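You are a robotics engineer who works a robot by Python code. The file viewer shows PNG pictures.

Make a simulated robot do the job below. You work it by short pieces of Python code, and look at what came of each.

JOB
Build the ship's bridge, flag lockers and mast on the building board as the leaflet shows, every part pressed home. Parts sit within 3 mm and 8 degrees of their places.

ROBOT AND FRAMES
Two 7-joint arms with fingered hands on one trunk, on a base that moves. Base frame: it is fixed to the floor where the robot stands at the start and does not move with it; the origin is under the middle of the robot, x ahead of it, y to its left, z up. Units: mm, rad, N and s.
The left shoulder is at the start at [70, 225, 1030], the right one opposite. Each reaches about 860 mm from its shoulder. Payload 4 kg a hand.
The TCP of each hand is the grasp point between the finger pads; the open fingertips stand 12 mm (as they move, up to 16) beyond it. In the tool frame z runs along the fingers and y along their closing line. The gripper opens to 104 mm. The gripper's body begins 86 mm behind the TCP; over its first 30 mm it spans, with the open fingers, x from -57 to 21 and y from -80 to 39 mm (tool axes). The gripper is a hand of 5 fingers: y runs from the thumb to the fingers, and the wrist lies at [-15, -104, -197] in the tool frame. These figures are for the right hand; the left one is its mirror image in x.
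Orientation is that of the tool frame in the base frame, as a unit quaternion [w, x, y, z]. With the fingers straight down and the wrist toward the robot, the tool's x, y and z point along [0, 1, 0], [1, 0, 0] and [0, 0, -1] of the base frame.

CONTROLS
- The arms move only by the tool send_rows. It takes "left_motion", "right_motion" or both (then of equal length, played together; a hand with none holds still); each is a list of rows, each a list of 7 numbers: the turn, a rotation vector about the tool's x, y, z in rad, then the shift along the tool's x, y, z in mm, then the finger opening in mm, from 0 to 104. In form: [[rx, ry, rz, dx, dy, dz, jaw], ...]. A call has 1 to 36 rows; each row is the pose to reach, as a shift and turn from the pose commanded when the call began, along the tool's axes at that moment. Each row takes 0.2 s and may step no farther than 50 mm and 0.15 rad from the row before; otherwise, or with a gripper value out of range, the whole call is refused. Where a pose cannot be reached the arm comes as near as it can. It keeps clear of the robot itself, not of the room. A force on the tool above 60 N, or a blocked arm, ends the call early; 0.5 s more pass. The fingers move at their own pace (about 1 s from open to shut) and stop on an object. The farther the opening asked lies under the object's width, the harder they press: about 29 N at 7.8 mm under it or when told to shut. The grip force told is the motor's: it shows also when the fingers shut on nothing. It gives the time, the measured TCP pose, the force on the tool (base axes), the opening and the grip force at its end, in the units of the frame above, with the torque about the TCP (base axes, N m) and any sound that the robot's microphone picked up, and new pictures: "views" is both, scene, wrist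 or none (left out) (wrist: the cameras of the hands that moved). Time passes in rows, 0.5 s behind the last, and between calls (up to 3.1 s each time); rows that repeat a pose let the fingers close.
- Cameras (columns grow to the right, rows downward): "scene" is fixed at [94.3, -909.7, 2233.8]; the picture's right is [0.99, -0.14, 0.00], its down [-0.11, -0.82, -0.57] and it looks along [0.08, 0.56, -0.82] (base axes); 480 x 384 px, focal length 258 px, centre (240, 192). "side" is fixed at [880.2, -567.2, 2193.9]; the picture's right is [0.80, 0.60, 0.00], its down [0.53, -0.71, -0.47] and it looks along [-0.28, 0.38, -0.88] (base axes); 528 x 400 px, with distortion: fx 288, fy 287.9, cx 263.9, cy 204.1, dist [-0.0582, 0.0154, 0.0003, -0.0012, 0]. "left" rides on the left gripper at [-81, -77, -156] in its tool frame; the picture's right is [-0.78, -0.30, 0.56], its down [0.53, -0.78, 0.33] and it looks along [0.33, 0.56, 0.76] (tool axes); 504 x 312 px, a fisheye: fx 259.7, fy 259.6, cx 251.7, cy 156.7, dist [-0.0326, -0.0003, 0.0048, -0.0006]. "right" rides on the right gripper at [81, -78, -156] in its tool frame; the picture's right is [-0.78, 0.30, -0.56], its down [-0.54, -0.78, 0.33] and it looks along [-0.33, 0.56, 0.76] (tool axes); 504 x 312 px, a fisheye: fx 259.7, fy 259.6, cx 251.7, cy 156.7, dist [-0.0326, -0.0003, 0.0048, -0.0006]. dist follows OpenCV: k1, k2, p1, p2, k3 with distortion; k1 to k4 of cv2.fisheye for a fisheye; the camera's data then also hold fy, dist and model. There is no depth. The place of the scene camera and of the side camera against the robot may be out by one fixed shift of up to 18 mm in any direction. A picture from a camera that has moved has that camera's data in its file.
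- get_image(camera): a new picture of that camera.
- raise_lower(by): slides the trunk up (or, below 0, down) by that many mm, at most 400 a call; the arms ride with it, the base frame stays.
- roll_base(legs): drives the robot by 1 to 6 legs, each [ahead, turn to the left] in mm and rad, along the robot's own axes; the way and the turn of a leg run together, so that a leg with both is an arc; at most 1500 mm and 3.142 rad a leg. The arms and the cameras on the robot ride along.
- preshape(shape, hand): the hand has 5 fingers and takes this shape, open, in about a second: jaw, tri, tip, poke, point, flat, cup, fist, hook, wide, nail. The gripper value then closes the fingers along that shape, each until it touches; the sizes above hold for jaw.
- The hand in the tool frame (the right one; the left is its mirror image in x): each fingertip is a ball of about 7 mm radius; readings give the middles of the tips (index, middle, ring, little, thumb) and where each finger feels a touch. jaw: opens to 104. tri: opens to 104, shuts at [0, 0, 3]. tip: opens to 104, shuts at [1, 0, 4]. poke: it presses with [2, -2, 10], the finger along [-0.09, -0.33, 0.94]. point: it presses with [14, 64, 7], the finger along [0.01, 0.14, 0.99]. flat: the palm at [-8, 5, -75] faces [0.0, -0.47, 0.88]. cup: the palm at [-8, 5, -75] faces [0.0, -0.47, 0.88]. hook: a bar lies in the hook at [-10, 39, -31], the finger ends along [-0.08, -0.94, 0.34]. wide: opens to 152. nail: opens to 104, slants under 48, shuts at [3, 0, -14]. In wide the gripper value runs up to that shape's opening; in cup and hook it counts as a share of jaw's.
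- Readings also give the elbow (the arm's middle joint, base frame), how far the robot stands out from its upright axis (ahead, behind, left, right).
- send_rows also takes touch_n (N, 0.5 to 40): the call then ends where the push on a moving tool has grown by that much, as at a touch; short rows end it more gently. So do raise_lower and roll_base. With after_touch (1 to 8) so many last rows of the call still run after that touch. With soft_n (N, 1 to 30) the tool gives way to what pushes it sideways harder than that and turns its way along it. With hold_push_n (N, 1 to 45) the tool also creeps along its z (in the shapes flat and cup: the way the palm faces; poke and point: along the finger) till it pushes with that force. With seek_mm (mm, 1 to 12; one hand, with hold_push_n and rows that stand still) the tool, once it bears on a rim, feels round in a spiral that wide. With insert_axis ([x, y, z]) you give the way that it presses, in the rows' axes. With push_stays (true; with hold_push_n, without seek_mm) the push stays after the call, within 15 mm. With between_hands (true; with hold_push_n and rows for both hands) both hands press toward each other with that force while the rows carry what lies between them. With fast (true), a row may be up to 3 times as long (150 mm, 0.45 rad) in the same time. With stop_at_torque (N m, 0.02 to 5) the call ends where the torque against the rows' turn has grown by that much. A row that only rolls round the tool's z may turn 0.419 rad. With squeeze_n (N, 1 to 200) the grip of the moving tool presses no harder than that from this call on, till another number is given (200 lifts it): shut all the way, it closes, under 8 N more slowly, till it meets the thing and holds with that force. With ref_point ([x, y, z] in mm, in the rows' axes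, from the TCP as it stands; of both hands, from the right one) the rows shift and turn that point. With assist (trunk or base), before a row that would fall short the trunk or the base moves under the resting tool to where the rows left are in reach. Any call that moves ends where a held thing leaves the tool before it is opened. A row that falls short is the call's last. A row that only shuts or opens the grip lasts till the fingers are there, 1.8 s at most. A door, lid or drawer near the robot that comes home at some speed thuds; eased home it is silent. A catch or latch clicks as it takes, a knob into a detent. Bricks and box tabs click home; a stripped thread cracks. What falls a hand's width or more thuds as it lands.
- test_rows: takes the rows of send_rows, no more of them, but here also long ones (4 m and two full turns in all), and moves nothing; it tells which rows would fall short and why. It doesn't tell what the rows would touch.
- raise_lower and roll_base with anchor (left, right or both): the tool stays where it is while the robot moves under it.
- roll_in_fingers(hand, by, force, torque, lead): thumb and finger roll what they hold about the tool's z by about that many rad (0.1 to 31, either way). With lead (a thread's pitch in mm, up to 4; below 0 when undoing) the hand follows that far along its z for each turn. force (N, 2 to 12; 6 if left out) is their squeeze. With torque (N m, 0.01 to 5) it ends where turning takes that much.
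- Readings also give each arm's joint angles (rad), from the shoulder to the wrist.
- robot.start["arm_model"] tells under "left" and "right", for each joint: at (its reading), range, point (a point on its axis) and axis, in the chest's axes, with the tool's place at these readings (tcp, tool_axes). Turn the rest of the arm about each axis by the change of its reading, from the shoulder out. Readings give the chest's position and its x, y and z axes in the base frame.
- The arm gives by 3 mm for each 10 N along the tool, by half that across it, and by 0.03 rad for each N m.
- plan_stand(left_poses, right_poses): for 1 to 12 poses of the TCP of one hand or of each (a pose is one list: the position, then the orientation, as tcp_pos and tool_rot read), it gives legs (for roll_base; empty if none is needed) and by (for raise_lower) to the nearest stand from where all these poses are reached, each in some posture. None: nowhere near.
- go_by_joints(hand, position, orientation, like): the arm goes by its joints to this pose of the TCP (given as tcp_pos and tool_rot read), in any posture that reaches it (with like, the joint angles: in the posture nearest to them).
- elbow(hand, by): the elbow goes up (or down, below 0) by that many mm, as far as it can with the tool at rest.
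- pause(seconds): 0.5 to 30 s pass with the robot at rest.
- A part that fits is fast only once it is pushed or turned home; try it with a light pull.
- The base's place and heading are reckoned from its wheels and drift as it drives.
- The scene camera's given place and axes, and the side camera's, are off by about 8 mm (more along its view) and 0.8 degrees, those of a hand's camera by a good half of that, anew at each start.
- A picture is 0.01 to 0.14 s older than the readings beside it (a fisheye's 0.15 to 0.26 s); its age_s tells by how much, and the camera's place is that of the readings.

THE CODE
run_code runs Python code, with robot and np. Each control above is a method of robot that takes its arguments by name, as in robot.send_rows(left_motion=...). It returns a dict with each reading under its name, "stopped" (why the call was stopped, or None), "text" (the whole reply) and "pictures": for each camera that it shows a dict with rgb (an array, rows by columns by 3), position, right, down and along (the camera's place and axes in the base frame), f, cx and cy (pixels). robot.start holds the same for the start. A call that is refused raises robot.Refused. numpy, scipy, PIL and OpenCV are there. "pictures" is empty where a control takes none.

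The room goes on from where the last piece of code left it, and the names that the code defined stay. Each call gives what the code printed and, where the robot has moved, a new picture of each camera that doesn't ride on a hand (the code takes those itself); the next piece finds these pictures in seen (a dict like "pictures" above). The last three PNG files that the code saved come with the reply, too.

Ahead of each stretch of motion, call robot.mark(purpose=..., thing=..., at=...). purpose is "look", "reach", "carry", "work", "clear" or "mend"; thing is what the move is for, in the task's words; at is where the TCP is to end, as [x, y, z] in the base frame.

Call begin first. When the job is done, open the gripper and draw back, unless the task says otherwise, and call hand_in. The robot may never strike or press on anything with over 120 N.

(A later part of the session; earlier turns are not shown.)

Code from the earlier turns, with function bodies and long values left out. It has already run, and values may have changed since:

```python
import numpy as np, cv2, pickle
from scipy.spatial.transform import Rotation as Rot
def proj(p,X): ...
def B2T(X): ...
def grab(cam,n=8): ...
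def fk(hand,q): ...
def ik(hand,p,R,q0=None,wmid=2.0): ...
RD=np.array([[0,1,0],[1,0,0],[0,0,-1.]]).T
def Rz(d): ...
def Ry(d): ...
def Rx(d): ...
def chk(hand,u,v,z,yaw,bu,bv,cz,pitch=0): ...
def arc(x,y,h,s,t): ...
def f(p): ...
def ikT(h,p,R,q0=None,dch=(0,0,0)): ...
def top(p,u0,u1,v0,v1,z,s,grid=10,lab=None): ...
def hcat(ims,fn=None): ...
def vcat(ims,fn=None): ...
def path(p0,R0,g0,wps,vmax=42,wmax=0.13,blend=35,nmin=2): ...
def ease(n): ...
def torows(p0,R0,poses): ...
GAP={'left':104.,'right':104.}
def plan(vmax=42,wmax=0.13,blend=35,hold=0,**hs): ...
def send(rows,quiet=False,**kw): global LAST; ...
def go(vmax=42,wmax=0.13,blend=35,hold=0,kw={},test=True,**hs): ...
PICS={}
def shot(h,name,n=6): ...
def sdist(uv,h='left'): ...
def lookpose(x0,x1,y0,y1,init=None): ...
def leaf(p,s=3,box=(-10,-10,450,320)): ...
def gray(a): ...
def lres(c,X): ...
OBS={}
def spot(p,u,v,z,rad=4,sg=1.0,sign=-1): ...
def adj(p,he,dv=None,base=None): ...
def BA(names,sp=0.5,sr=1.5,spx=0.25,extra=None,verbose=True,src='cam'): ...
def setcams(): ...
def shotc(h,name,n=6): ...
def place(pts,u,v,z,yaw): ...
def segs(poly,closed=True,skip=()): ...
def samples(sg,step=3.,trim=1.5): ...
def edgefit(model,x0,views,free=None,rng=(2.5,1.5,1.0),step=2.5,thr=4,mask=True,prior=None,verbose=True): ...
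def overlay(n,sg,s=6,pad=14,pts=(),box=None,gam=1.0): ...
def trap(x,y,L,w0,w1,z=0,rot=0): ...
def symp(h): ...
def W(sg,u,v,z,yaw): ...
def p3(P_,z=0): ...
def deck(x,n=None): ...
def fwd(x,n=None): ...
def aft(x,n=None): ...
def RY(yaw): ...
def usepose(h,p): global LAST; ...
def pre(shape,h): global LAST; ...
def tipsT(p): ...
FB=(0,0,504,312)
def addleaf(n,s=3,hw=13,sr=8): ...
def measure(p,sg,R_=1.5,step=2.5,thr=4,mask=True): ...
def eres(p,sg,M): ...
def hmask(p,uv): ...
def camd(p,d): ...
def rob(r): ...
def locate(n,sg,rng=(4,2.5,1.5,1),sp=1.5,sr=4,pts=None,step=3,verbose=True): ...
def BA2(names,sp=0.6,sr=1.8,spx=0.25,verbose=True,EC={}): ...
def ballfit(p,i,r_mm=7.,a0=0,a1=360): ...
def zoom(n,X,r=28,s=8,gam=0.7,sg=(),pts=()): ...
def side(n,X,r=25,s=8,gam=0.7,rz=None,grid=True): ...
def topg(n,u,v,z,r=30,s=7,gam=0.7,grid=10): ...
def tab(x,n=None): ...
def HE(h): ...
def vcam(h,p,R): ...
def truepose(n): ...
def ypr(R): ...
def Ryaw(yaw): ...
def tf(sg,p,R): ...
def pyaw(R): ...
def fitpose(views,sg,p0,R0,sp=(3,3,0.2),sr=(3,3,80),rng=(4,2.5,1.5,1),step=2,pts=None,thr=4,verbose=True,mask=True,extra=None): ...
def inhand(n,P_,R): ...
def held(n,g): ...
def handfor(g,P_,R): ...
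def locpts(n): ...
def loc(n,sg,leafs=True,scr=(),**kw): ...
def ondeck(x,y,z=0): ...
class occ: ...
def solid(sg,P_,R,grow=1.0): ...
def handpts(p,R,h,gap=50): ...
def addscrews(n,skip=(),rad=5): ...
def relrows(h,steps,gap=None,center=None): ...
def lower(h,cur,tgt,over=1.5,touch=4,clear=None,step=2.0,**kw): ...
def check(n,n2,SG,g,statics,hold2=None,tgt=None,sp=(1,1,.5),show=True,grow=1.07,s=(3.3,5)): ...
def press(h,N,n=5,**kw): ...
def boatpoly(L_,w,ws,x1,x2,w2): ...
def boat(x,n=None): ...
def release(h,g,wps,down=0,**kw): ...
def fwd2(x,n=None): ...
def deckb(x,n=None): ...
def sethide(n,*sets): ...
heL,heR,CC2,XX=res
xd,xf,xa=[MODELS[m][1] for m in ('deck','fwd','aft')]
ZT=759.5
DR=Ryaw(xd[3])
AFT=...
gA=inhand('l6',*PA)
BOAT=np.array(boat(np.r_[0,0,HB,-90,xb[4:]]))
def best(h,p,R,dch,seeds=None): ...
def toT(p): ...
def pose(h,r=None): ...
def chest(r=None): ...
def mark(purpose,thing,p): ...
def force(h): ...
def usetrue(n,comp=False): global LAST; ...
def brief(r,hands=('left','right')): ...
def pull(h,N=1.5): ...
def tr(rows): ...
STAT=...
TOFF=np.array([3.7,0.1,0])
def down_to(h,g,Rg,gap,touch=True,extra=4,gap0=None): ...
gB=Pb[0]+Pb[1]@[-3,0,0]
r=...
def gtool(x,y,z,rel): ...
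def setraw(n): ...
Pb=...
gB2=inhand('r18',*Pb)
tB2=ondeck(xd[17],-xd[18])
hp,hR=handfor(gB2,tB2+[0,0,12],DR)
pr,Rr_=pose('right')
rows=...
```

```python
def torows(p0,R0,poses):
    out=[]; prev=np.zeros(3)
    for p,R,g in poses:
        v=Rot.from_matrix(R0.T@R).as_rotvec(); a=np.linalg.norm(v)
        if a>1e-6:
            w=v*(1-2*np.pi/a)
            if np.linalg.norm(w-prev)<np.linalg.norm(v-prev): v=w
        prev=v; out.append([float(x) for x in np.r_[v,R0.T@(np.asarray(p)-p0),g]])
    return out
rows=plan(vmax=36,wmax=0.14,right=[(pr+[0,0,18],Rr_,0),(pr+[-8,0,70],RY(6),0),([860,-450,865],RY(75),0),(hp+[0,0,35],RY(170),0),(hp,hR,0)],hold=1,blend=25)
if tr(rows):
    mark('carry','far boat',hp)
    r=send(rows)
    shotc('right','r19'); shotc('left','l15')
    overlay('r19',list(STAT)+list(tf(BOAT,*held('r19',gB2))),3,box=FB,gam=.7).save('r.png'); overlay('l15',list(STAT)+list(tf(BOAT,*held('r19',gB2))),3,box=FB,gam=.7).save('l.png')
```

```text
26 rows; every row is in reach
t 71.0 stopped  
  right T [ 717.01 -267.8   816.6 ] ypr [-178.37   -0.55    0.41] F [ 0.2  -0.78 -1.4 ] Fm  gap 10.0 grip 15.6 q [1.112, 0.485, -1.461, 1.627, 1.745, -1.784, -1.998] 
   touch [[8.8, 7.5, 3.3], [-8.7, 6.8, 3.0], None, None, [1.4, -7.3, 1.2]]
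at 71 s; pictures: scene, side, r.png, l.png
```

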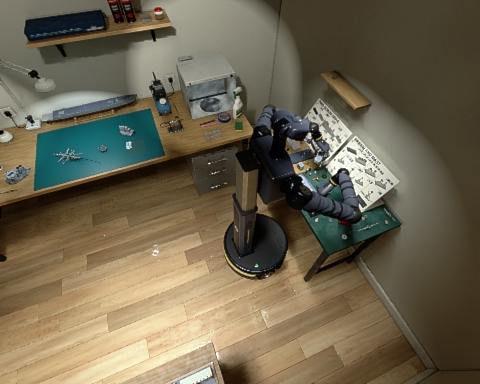

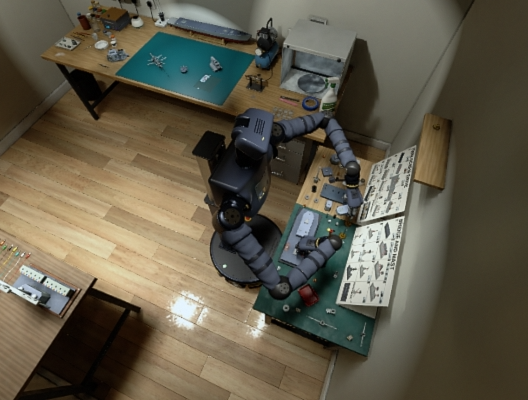

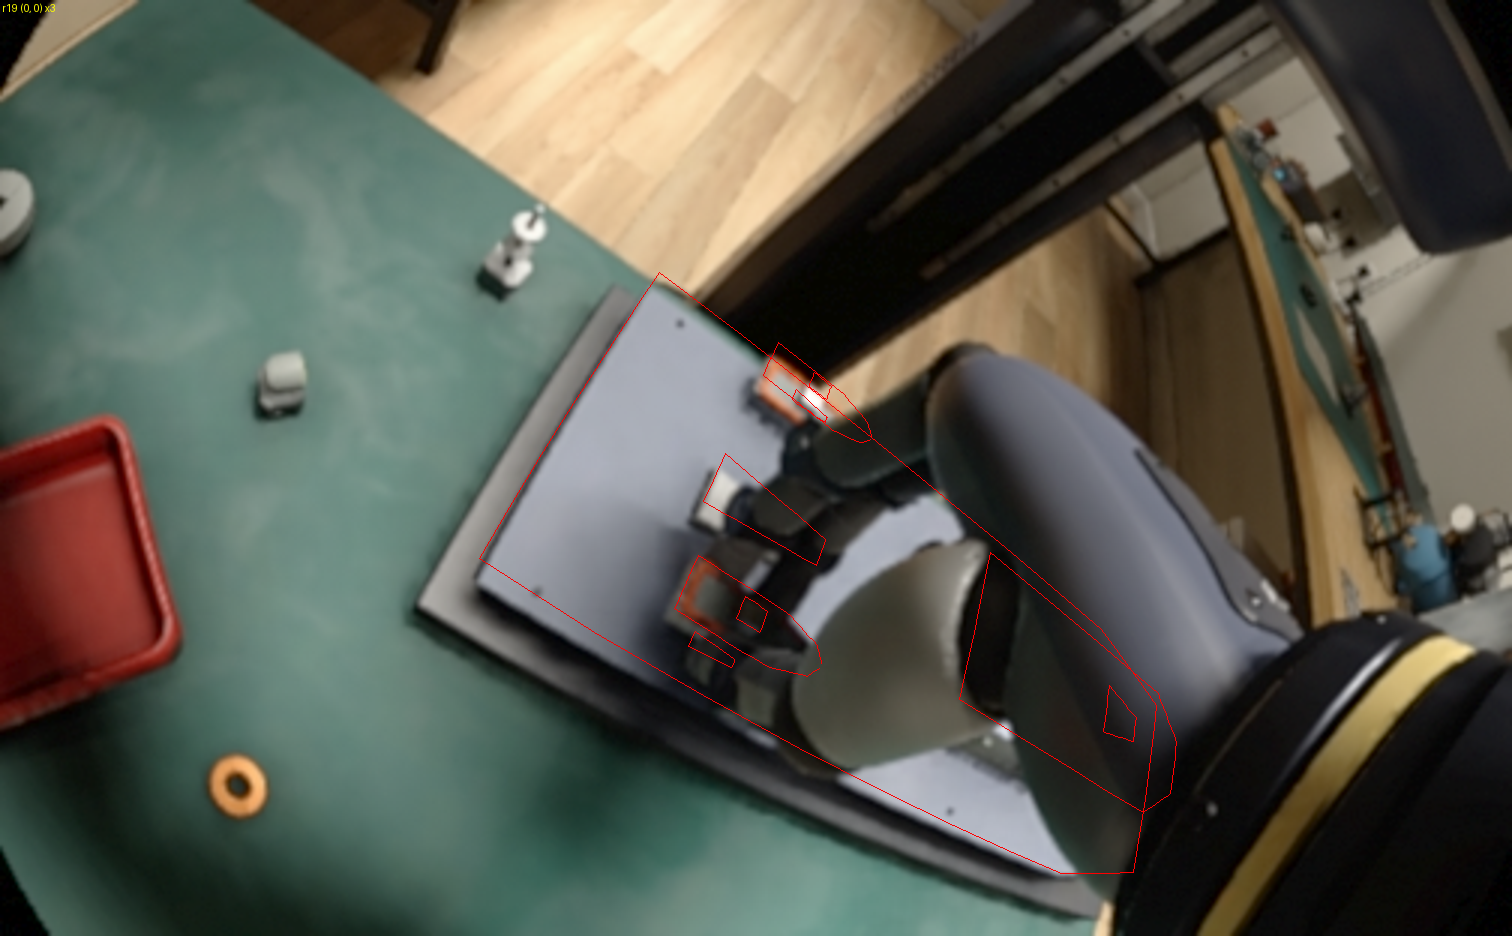

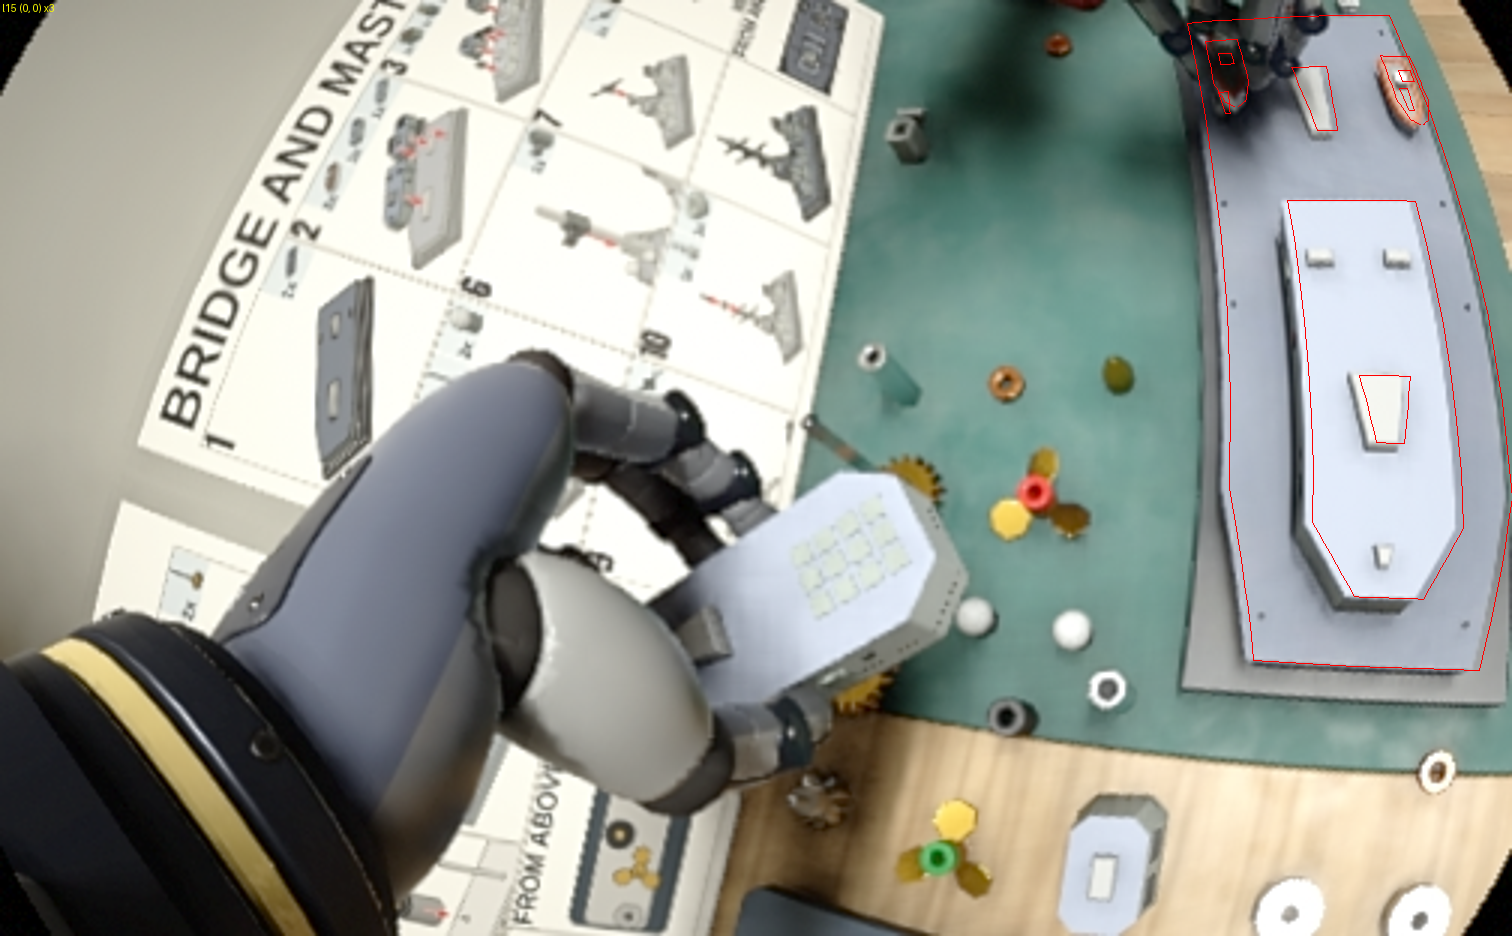

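```python
def check(n,n2,SG,g,statics,hold2=None,tgt=None,sp=(1,1,.5),grow=1.07,s=(9,12),r=(40,28),lsp=2,mask=True,sr=(15,15,25),step=1.5,gam=.6,hide=(),leafs=True):
    h=PICS[n]['hand']; So=solid(SG,*held(n,g),grow)
    with occ(n,So,*hide): loc(n,statics,leafs,sp=lsp,rng=(5,3,2,1) if lsp>2 else (4,2.5,1.5,1))
    print('held',held(n,g)[0]-tgt[0])
    P_=fitpose(n,SG,*held(n,g),sp=sp,sr=sr,rng=(2.5,1.5,1),step=step,mask=mask); print('off target 1',P_[0]-tgt[0],np.degrees(Rot.from_matrix(P_[1]@tgt[1].T).as_rotvec()))
    if n2:
        So=solid(SG,*P_,grow); hp_=handpts(*truepose(n),h,PICS[n]['gap'])
        with occ(n2,So,*hp_,*([hold2] if hold2 is not None else []),*hide): loc(n2,statics,leafs,sp=lsp,rng=(5,3,2,1) if lsp>2 else (4,2.5,1.5,1))
        with occ(n2,*hp_[:2]): P_=fitpose([n,n2],SG,*P_,sp=(1.5,1.5,1.5),sr=sr,rng=(2,1.5,1),step=step,mask=mask)
        print('off target 2',P_[0]-tgt[0],np.degrees(Rot.from_matrix(P_[1]@tgt[1].T).as_rotvec()))
    c=P_[0]+P_[1]@np.asarray(SG).reshape(-1,3).mean(0)
    vcat([hcat([zoom(m,c,rr,k,gam,sg=tf(SG,*P_) if o else ()) for m,k,rr in zip([n,n2],s,r) if m]) for o in(1,0)],'a.png')
    return P_
P_=check('r19','l15',BOAT,gB2,STAT,solid(AFT,*held('l15',gA),1.1),(tB2,DR),sp=(.7,1,.7),lsp=4,gam=.45,s=(7,10))
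```

```text
loc r19 leaf 0 screws 3 edges 115 0.11 shift [-5.43 -3.4   2.99] [ -0.97  -1.65 -17.78] tcp true [ 712.19 -268.63  820.57] read [ 717.01 -267.8   816.6 ] [ 715.9  -266.51  817.81]
held [-7.81 -2.22 15.32]
pose [ 714.14 -264.39  808.35] ypr [-2.49 -0.04 -1.05] d [  0.68   0.58  -0.37  -9.78   0.42 -14.78] sd [ 0.38  0.41  0.6  13.44 14.56 15.33] [(11, 0.11)]
off target 1 [-7.13 -1.65 14.95] [-1.05 -0.01 -1.72]
loc l15 leaf 20 screws 6 edges 303 0.17 shift [-2.77 -0.17  0.22] [ 0.76  0.8  -0.61] tcp true [844.41  -5.36 904.97] read [846.54  -4.65 904.9 ] [847.33  -5.25 904.85]
pose [ 714.73 -264.53  809.23] ypr [-3.06 -0.1  -1.  ] d [  0.6   -0.15   0.89   0.66  -1.11 -10.07] sd [ 0.3   0.27  0.28 11.06 14.64 14.47] [(12, 0.11), (10, 0.12)]
off target 2 [-6.53 -1.79 15.84] [-1.01 -0.07 -2.29]
at 71 s; pictures: a.png
```

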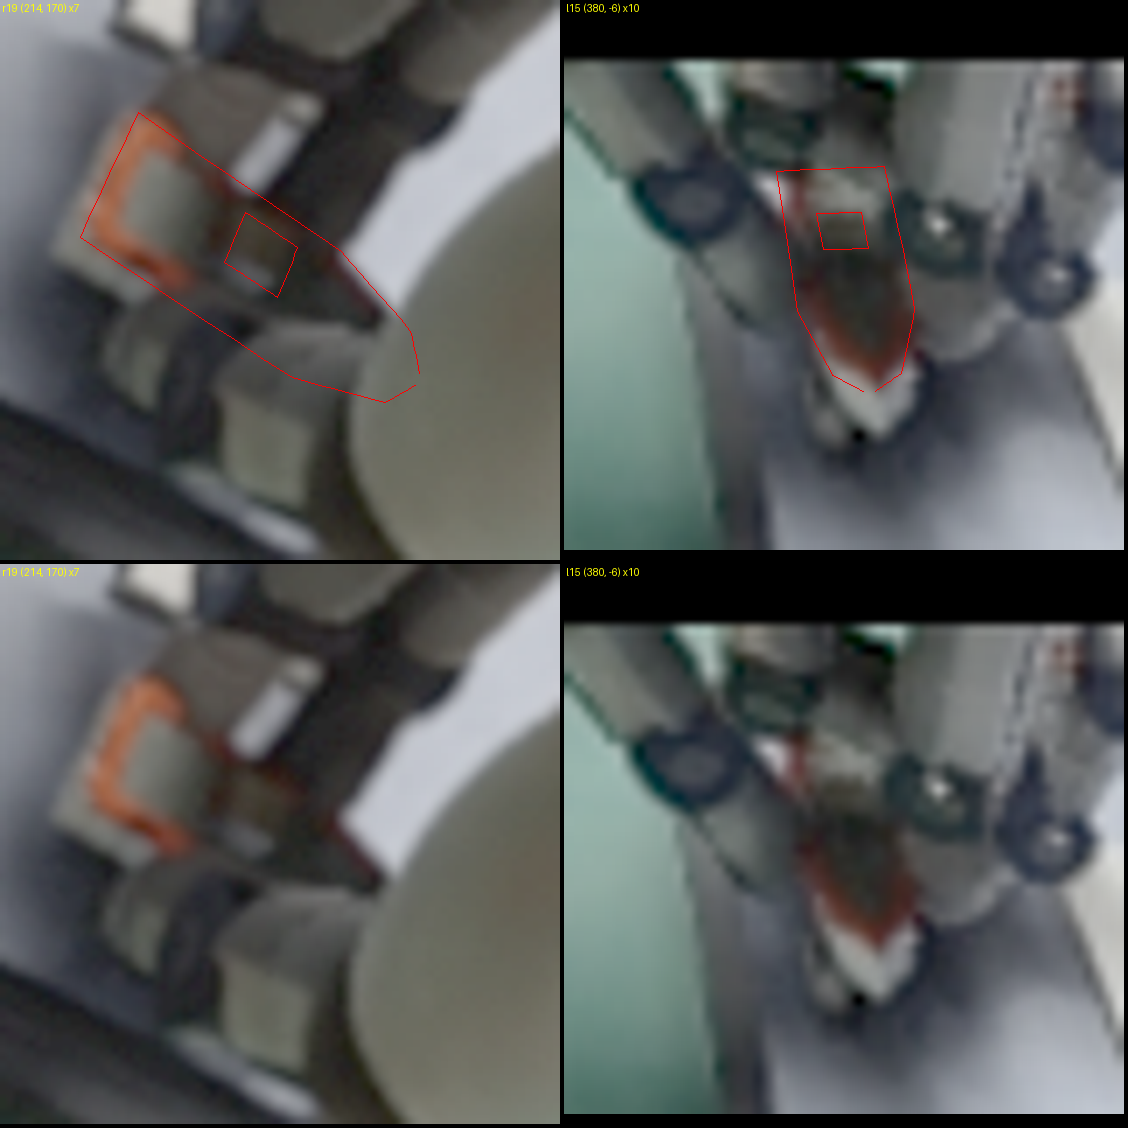

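```python
def shiftoff(d,ns):
    global TOFF
    TOFF=TOFF+d
    for n in ns:
        p=PICS[n]; p['raw']['position']=p['raw']['position']+d; p['tcp']=p['tcp']+d; p['tcpc']=p['tcpc']+d
shiftoff(np.array([-3.0,-0.1,0]),['r19','l15'])
overlay('r19',list(STAT),4,box=(110,60,400,312),gam=.7,pts=[XX['sc%d'%i] for i in range(8)]).save('r.png')
print({k:OBS[k]['r19'] for k in OBS if 'r19' in OBS[k]})
for k in OBS:
    if 'r19' in OBS[k]: print(k,proj(PICS['r19'],XX[k])-OBS[k]['r19'])
```

```text
{'sc2': array([316.68, 270.56]), 'sc6': array([178.96, 197.51]), 'sc7': array([226.78, 107.99])}
sc2 [-0.02  0.25]
sc6 [ 0.15 -0.14]
sc7 [0.43 0.13]
at 71 s; pictures: r.png
```

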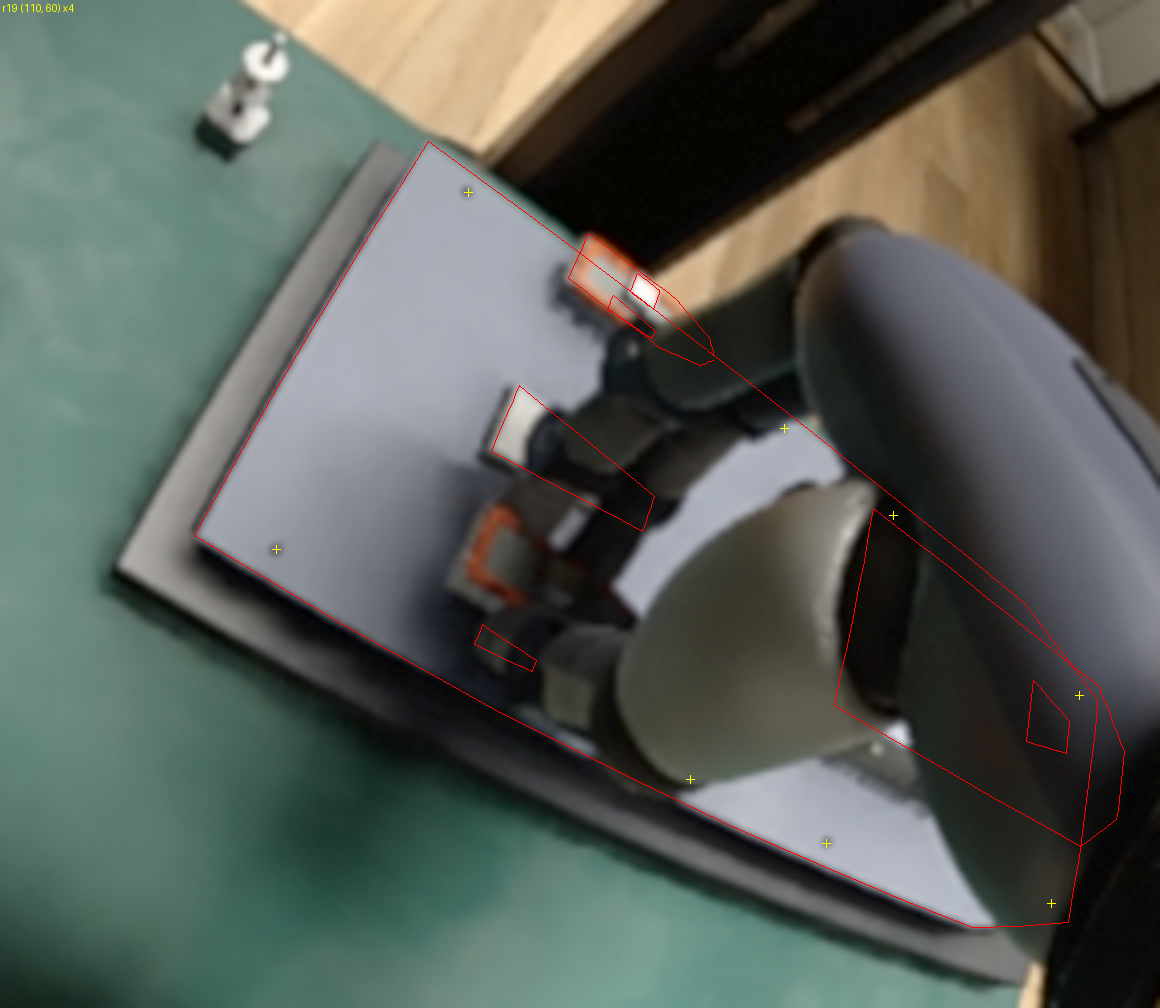

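```python
def shiftto(h,cur,tgt,dz):
    d=tgt[0]+[0,0,dz]-cur[0]; rv=Rot.from_matrix(tgt[1]@cur[1].T).as_rotvec(); n=max(2,int(np.ceil(np.linalg.norm(d)/8)))
    print('shift',d,'turn',np.degrees(rv))
    return send(relrows(h,[(d*k,rv*k) for k in list(np.arange(1,n+1)/n)+[1]],center=cur[0]))
usetrue('r19')
cur=(tB2+[-6.9,-1.7,15.1],Rz(-1.6)@Rx(-0.5)@DR); gB2=inhand('r19',*cur); print(gB2[0])
r=shiftto('right',cur,(tB2,DR),8)
shotc('right','r20',10); shotc('left','l16',10)
P_=check('r20','l16',BOAT,gB2,STAT,solid(AFT,*held('l16',gA),1.1),(tB2,DR),sp=(.7,1,.5),lsp=4,gam=.45,s=(7,10))
```

```text
true r19 [ 712.19 -268.63  820.57] [-179.49   -0.42    0.49]
[-4.27 -2.3  12.02]
shift [ 6.9  1.7 -7.1] turn [ 0.5  -0.01  1.6 ]
t 71.8 stopped  
  right T [ 721.   -267.72  810.2 ] ypr [-176.81   -0.68   -0.36] F [ 0.04 -0.22 -0.2 ] Fm  gap 10.0 grip 15.1 q [1.107, 0.468, -1.464, 1.58, 1.733, -1.792, -2.059] 
   touch [[9.1, 7.6, 3.0], [-8.2, 6.2, 2.8], None, None, [1.2, -8.0, 2.3]]
loc r20 leaf 0 screws 3 edges 114 0.09 shift [-0.66 -0.16 -0.23] [ 1.83 -2.64  0.11] tcp true [ 720.04 -266.98  810.26] read [ 721.   -267.72  810.2 ] [ 720.28 -267.11  810.58]
held [0.7  0.2  4.84]
pose [ 721.7  -263.35  798.3 ] ypr [-0.52  0.33  0.5 ] d [ -0.26  -0.82   0.06   3.57   0.69 -13.35] sd [ 0.33  0.39  0.46 13.37 14.51 13.83] [(14, 0.17)]
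off target 1 [ 0.44 -0.61  4.9 ] [0.5  0.32 0.25]
loc l16 leaf 20 screws 7 edges 310 0.17 shift [0.33 0.4  0.18] [ 0.56  1.4  -0.45] tcp true [844.39  -5.05 904.87] read [843.51  -4.85 905.  ] [844.31  -5.5  904.86]
pose [ 721.83 -263.56  798.67] ypr [-0.59  0.36  0.67] d [ 0.13 -0.2   0.38  3.02  0.5  -1.24] sd [ 0.31  0.35  0.39 12.76 14.69 12.63] [(14, 0.09), (5, 0.31)]
off target 2 [ 0.57 -0.82  5.28] [0.68 0.35 0.18]
at 72 s; pictures: scene, side, a.png
```

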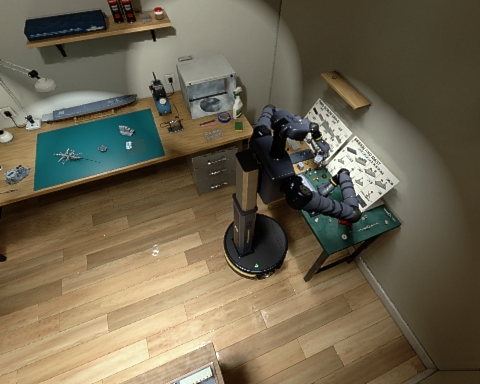

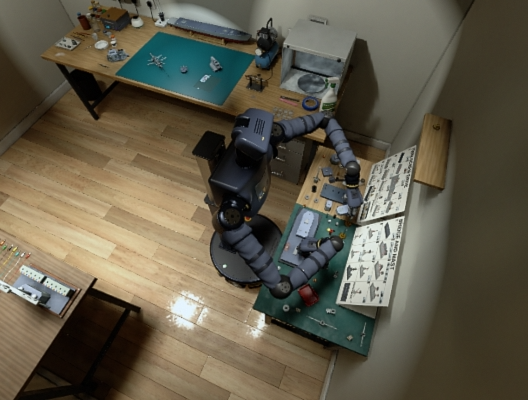

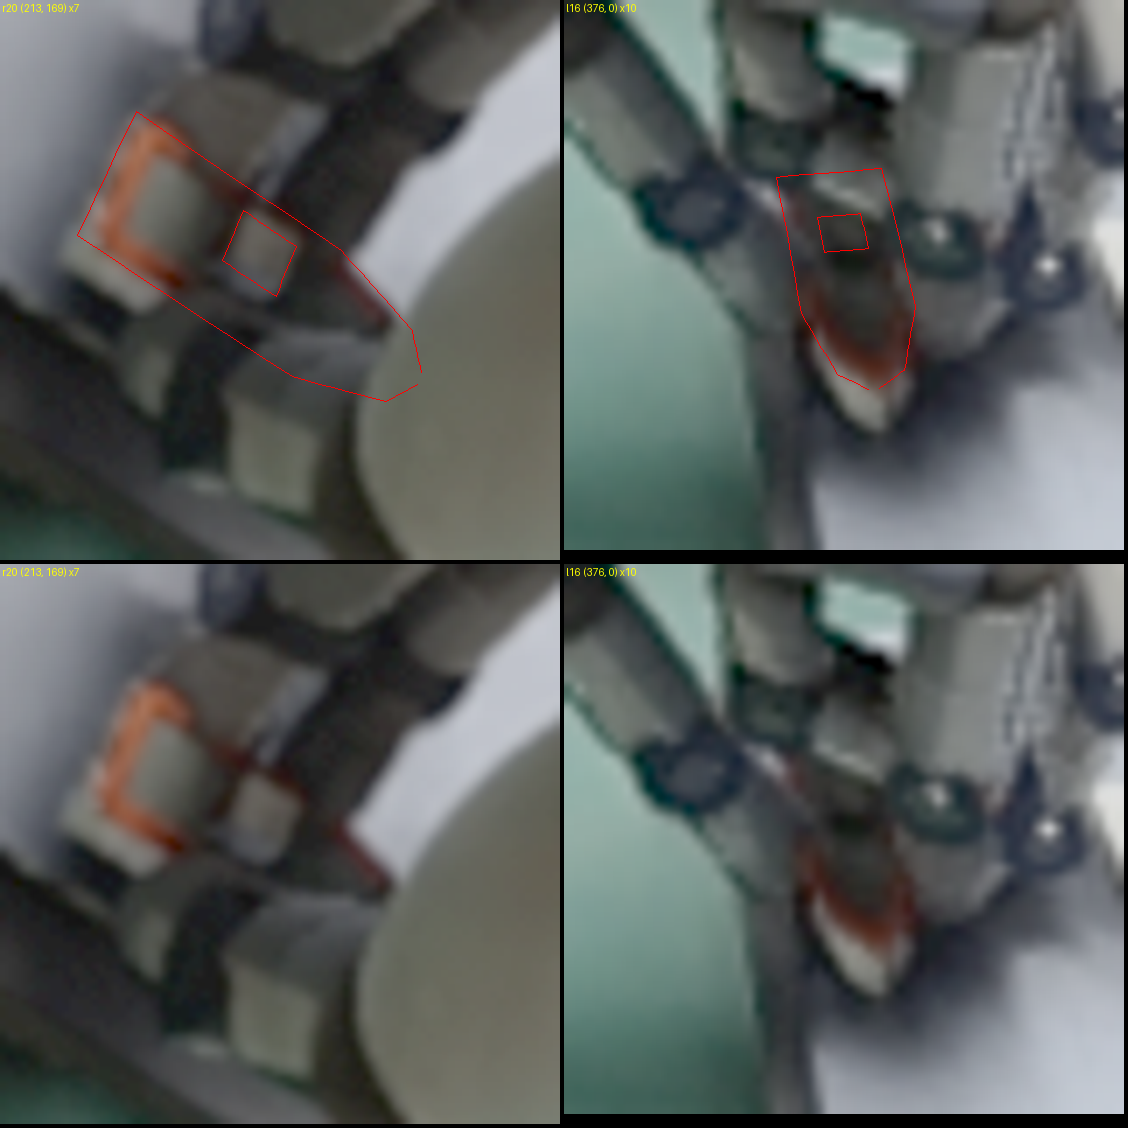

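```python
shotc('right','r21',10); shotc('left','l17',10)
print(np.abs(PICS['r21']['rgb'].astype(int)-PICS['r20']['rgb']).mean(),PICS['r21']['tcpc']-PICS['r20']['tcpc'],[PICS[n]['spread'] for n in ['r19','r20','r21','l14','r16']],[PICS[n]['age_s'] for n in ['r19','r20','r21','l14','r16']])
P_=check('r21','l17',BOAT,gB2,STAT,solid(AFT,*held('l17',gA),1.1),(tB2,DR),sp=(.7,1,.5),lsp=4,gam=.45,s=(7,10))
```

```text
0.2952660765160765 [0. 0. 0.] [0.0, 1.1368683772161603e-13, 1.1368683772161603e-13, 1.1368683772161603e-13, 1.1368683772161603e-13] [0.233, 0.246, 0.246, 0.224, 0.235]
loc r21 leaf 0 screws 3 edges 113 0.09 shift [-0.64 -0.14 -0.23] [ 1.76 -2.59  0.17] tcp true [ 720.05 -266.98  810.26] read [ 721.   -267.72  810.2 ] [ 720.28 -267.11  810.58]
held [0.71 0.21 4.84]
pose [ 721.65 -263.41  798.27] ypr [-0.63  0.26  0.44] d [ -0.32  -0.88   0.03   2.54  -0.51 -15.33] sd [ 0.33  0.39  0.46 13.33 14.51 13.31] [(14, 0.15)]
off target 1 [ 0.39 -0.67  4.87] [0.44 0.25 0.14]
loc l17 leaf 20 screws 7 edges 310 0.17 shift [0.34 0.41 0.19] [ 0.52  1.46 -0.47] tcp true [844.39  -5.05 904.88] read [843.51  -4.85 905.  ] [844.31  -5.5  904.86]
pose [ 720.52 -262.6   796.26] ypr [-0.22  0.25  0.74] d [-1.13  0.81 -2.    5.39 -0.19  7.06] sd [ 0.3   0.29  0.33 10.91 14.71 12.73] [(12, 0.15), (6, 0.15)]
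off target 2 [-0.74  0.14  2.87] [0.75 0.24 0.54]
at 72 s; pictures: a.png
```

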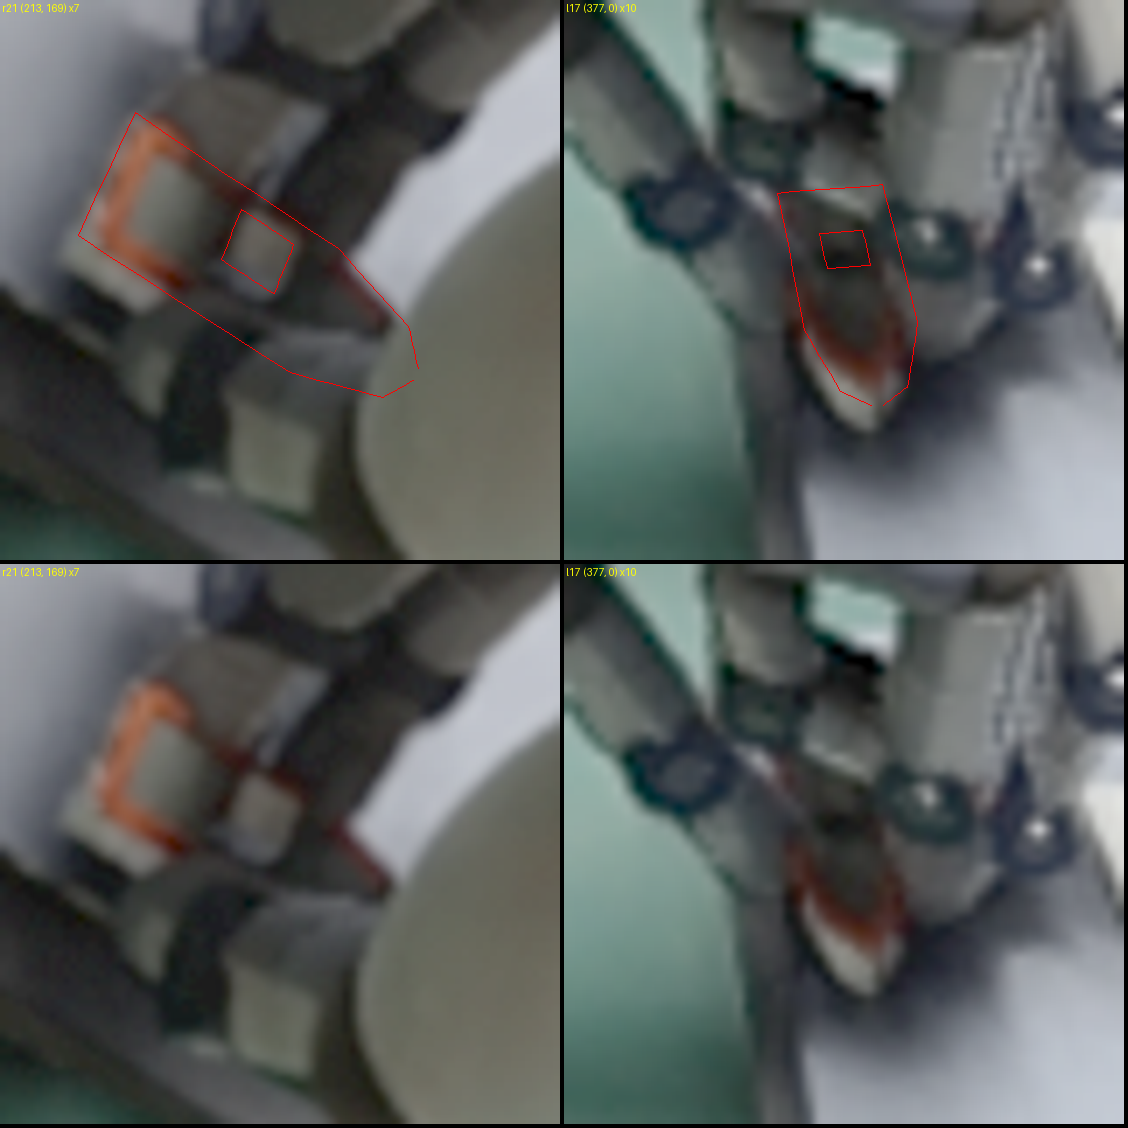

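```python
usetrue('r21')
cur=(tB2+[0.5,-0.4,4.9],DR)
mark('work','far boat',pose('right')[0]-[0,0,5])
z0=pose('right')[0][2]
r=lower('right',cur,(tB2,DR),touch=3,clear=0.6,over=2.5,step=1.5); print('down',z0-pose('right')[0][2])
```

```text
true r21 [ 720.05 -266.98  810.26] [-176.87   -0.67   -0.32]
shift [-0.5  0.4 -4.9] turn [0. 0. 0.]
t 73.9 stopped stopped in row 7 (right hand): the force on the tool changed by as much as was asked; the  HEARD snap
  right T [ 721.95 -266.53  805.3 ] ypr [-176.97   -0.68   -0.36] F [-0.68  0.18  0.8 ] Fm  gap 9.1 grip 15.1 q [1.1, 0.461, -1.468, 1.569, 1.726, -1.785, -2.063] 
   touch [[7.9, 8.0, 5.2], [-7.4, 6.2, 2.9], None, None, [0.9, -7.6, 2.3]]
down 4.960169522683941
at 74 s; pictures: scene, side
```

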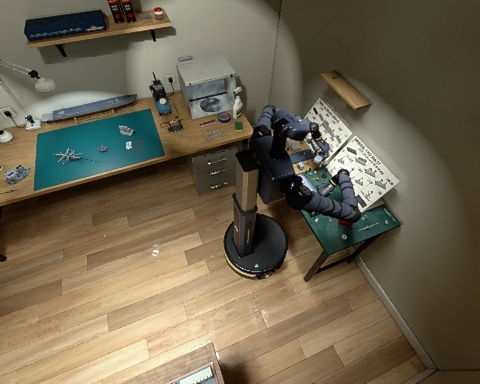

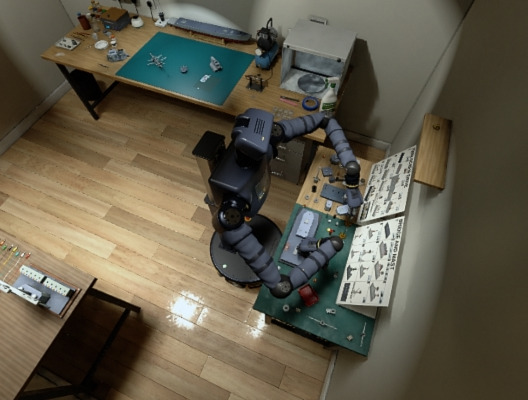

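```python
r=press('right',8,3)
r=pull('right',1.2)
B2p=(tB2,DR); STAT=np.vstack([STAT[:6],STAT[6:10],STAT[18:],tf(BOAT,*B2p)]); print(len(STAT))
def box(x,n=None):
    u,v,z,yaw,a,b=x
    return W(segs(trap(0,0,a,b,b,0)),u,v,z,yaw)
for n in ['r2','r0','r1','l1','r3','l5','r4','l6']: pass
xlA=edgefit(box,[776.5,-524.5,774,0,15,24],['r2','r0'],rng=(1.5,1,1),step=1.2,free=[0,1,3,4,5])
vcat([hcat([zoom(n,[776,-524,770],20,9,.6,sg=box(xlA)) for n in ['r2','r0','r9','r19']]),hcat([zoom(n,[1033,-551,770],20,9,.6) for n in ['r2','l5','l1','r17']])],'a.png')
```

```text
t 74.8 stopped  
  right T [ 721.61 -266.64  805.  ] ypr [-176.97   -0.84   -0.38] F [ 0.26 -1.73  9.3 ] Fm [-0.35 -1.43  5.78] gap 9.2 grip 14.3 q [1.098, 0.459, -1.468, 1.566, 1.726, -1.787, -2.066] 
   touch [[7.5, 9.8, 7.5], [-9.4, 6.3, 3.1], None, None, [1.1, -8.5, 2.2]]
moved [-0.34 -0.11 -0.3 ]
t 75.6 stopped  
  right T [ 722.09 -266.77  805.4 ] ypr [-176.97   -0.68   -0.36] F [-0.36  0.2  -2.2 ] Fm  gap 9.2 grip 14.5 q [1.098, 0.461, -1.466, 1.571, 1.724, -1.787, -2.065] 
   touch [[8.4, 6.9, 4.7], [-7.8, 6.1, 2.7], None, None, [0.6, -8.2, 2.1]]
asked up 5.5 rose [ 0.48 -0.13  0.4 ]
42
fit [ 776.93 -524.4   774.      2.7    15.28   23.04] n [38, 20] med [0.07, 0.23]
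at 76 s; pictures: scene, side, a.png
```

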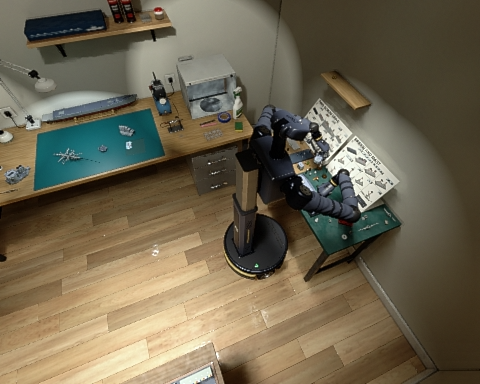

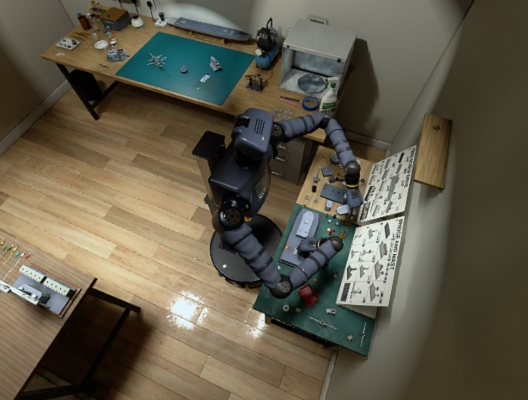

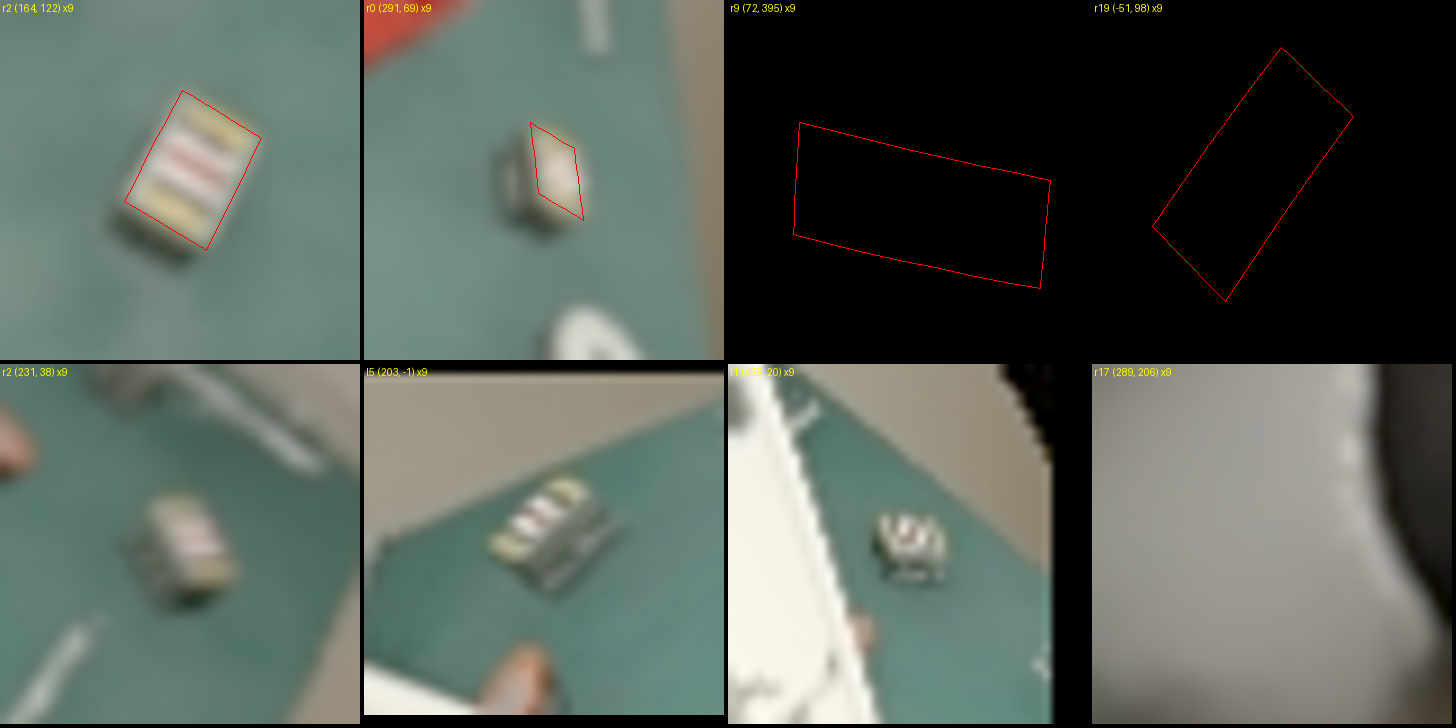

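```python
usetrue('l17')
tA=ondeck(xd[12],0); hpL,hRL=handfor(gA,tA+[0,0,13],DR); print(hpL,ypr(hRL))
pl,Rl=pose('left'); pr,Rr_=pose('right')
hv=np.array([776.9,-524.4,820.])
GAP['right']=24
rows=plan(vmax=36,left=[(pl+[-40,-45,-5],RY(-45),0),(hpL+[0,0,50],hRL,0),(hpL,hRL,0)],right=[(pr+[0,0,50],Rr_,26),(hv+[0,0,35],RY(100),56),(hv,RY(92.7),56)],hold=2,blend=30)
rows['left_motion']=[[0,0,0,0,0,0,0.]]+rows['left_motion']; rows['right_motion']=[[0,0,0,0,0,0,24.]]+rows['right_motion']
tr(rows)
for i in range(len(rows['left_motion'])): print(pl+Rl@rows['left_motion'][i][3:6],pr+Rr_@rows['right_motion'][i][3:6])
```

```text
true l17 [844.39  -5.05 904.88] [-54.55   0.14  -0.29]
[ 675.28 -263.06  823.25] [ 0.13  0.12 -0.26]
18 rows; every row is in reach
[844.39  -5.05 904.88] [ 722.09 -266.77  805.4 ]
[834.84 -15.79 903.68] [ 722.09 -266.77  825.4 ]
[819.32 -33.26 901.74] [ 722.73 -269.77  852.5 ]
[802.34 -54.07 899.36] [ 727.14 -290.51  855.36]
[788.6  -76.1  896.62] [ 732.07 -313.67  855.33]
[775.13 -98.32 893.84] [ 736.87 -336.25  855.29]
[ 761.67 -120.54  891.07] [ 741.67 -358.82  855.26]
[ 748.2  -142.76  888.29] [ 746.6  -381.98  855.22]
[ 734.26 -165.75  885.42] [ 751.4  -404.56  855.19]
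[ 720.8  -187.97  882.64] [ 756.21 -427.14  855.15]
[ 707.33 -210.19  879.86] [ 761.13 -450.3   855.12]
[ 693.86 -232.41  877.08] [ 765.94 -472.87  855.08]
[ 680.6  -254.28  873.94] [ 770.74 -495.45  855.04]
[ 675.28 -263.06  855.98] [ 775.59 -518.24  854.44]
[ 675.28 -263.06  835.07] [ 776.9  -524.4   836.15]
[ 675.28 -263.06  823.25] [ 776.9 -524.4  820. ]
[ 675.28 -263.06  823.25] [ 776.9 -524.4  820. ]
[ 675.28 -263.06  823.25] [ 776.9 -524.4  820. ]
at 76 s; pictures: scene, side
```

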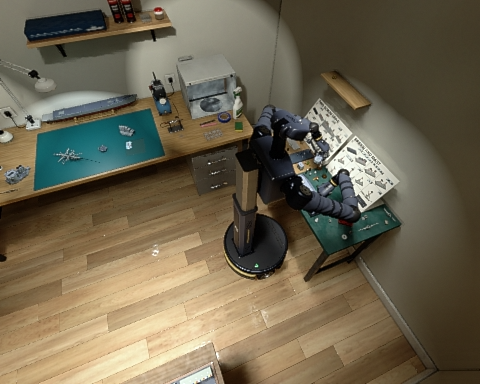

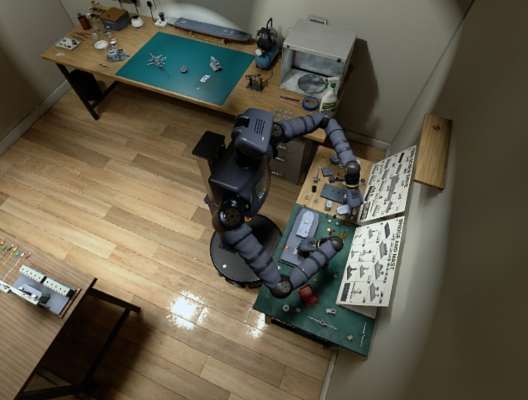

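```python
mark('carry','aft deckhouse',hpL)
r=send(rows)
shotc('left','l18'); shotc('right','r22')
overlay('l18',list(STAT)+list(tf(AFT,*held('l18',gA))),3,box=FB,gam=.7).save('l.png'); overlay('r22',list(STAT)+list(tf(AFT,*held('l18',gA)))+box(xlA),3,box=FB,gam=.7).save('r.png')
P_=check('l18','r22',AFT[:6],gA,STAT,None,(tA,DR),sp=(.7,1,.5),lsp=3,s=(4,5),r=(70,55),step=2)
```

```text
t 80.5 stopped  
  left T [ 676.59 -261.46  821.6 ] ypr [0.24 0.16 0.02] F [ 0.26 -0.18 -0.3 ] Fm [ 0.01  0.02 -0.75] gap 35.4 grip 20.3 q [0.904, 0.002, -1.641, 1.953, 0.279, -1.927, 1.752] 
   touch [[-9.7, 20.1, 3.5], [8.7, 20.5, 3.9], None, None, [-0.6, -22.5, 3.3]]
  right T [ 775.84 -525.1   822.3 ] ypr [92.75  0.04 -0.23] F [-0.31  0.39  0.3 ] Fm [ 0.1   0.21 -0.2 ] gap 54.8 grip 0.0 q [1.018, 1.244, -1.356, 1.524, 2.093, -1.178, -1.59] 
   touch None
loc l18 leaf 15 screws 3 edges 165 0.15 shift [-0.78 -0.7  -0.33] [ 1.32  1.75 -2.09] tcp true [ 675.61 -261.02  821.69] read [ 676.59 -261.46  821.6 ] [ 676.51 -260.38  822.06]
held [ 0.31  2.11 11.45]
pose [ 673.76 -260.24  804.56] ypr [0.74 0.01 0.12] d [-0.78 -0.36 -0.28 -2.21 -1.26 26.87] sd [0.32 0.32 0.43 9.77 7.59 7.06] [(61, 0.12)]
off target 1 [-0.48  1.75 11.17] [0.12 0.01 1.51]
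loc r22 leaf 14 screws 1 edges 45 0.07 shift [-2.12  0.74 -0.25] [-0.12 -0.09 -1.43] tcp true [ 774.51 -522.17  820.91] read [ 775.84 -525.1   822.3 ] [ 776.5  -522.77  821.16]
pose [ 673.65 -260.26  804.63] ypr [0.84 0.08 0.13] d [-0.11 -0.02  0.06  0.06  1.3   1.66] sd [ 0.4   0.25  0.56 10.04  7.59  7.29] [(61, 0.11), (11, 0.06)]
off target 2 [-0.59  1.73 11.23] [0.13 0.08 1.61]
at 81 s; pictures: scene, side, l.png, r.png, a.png
```

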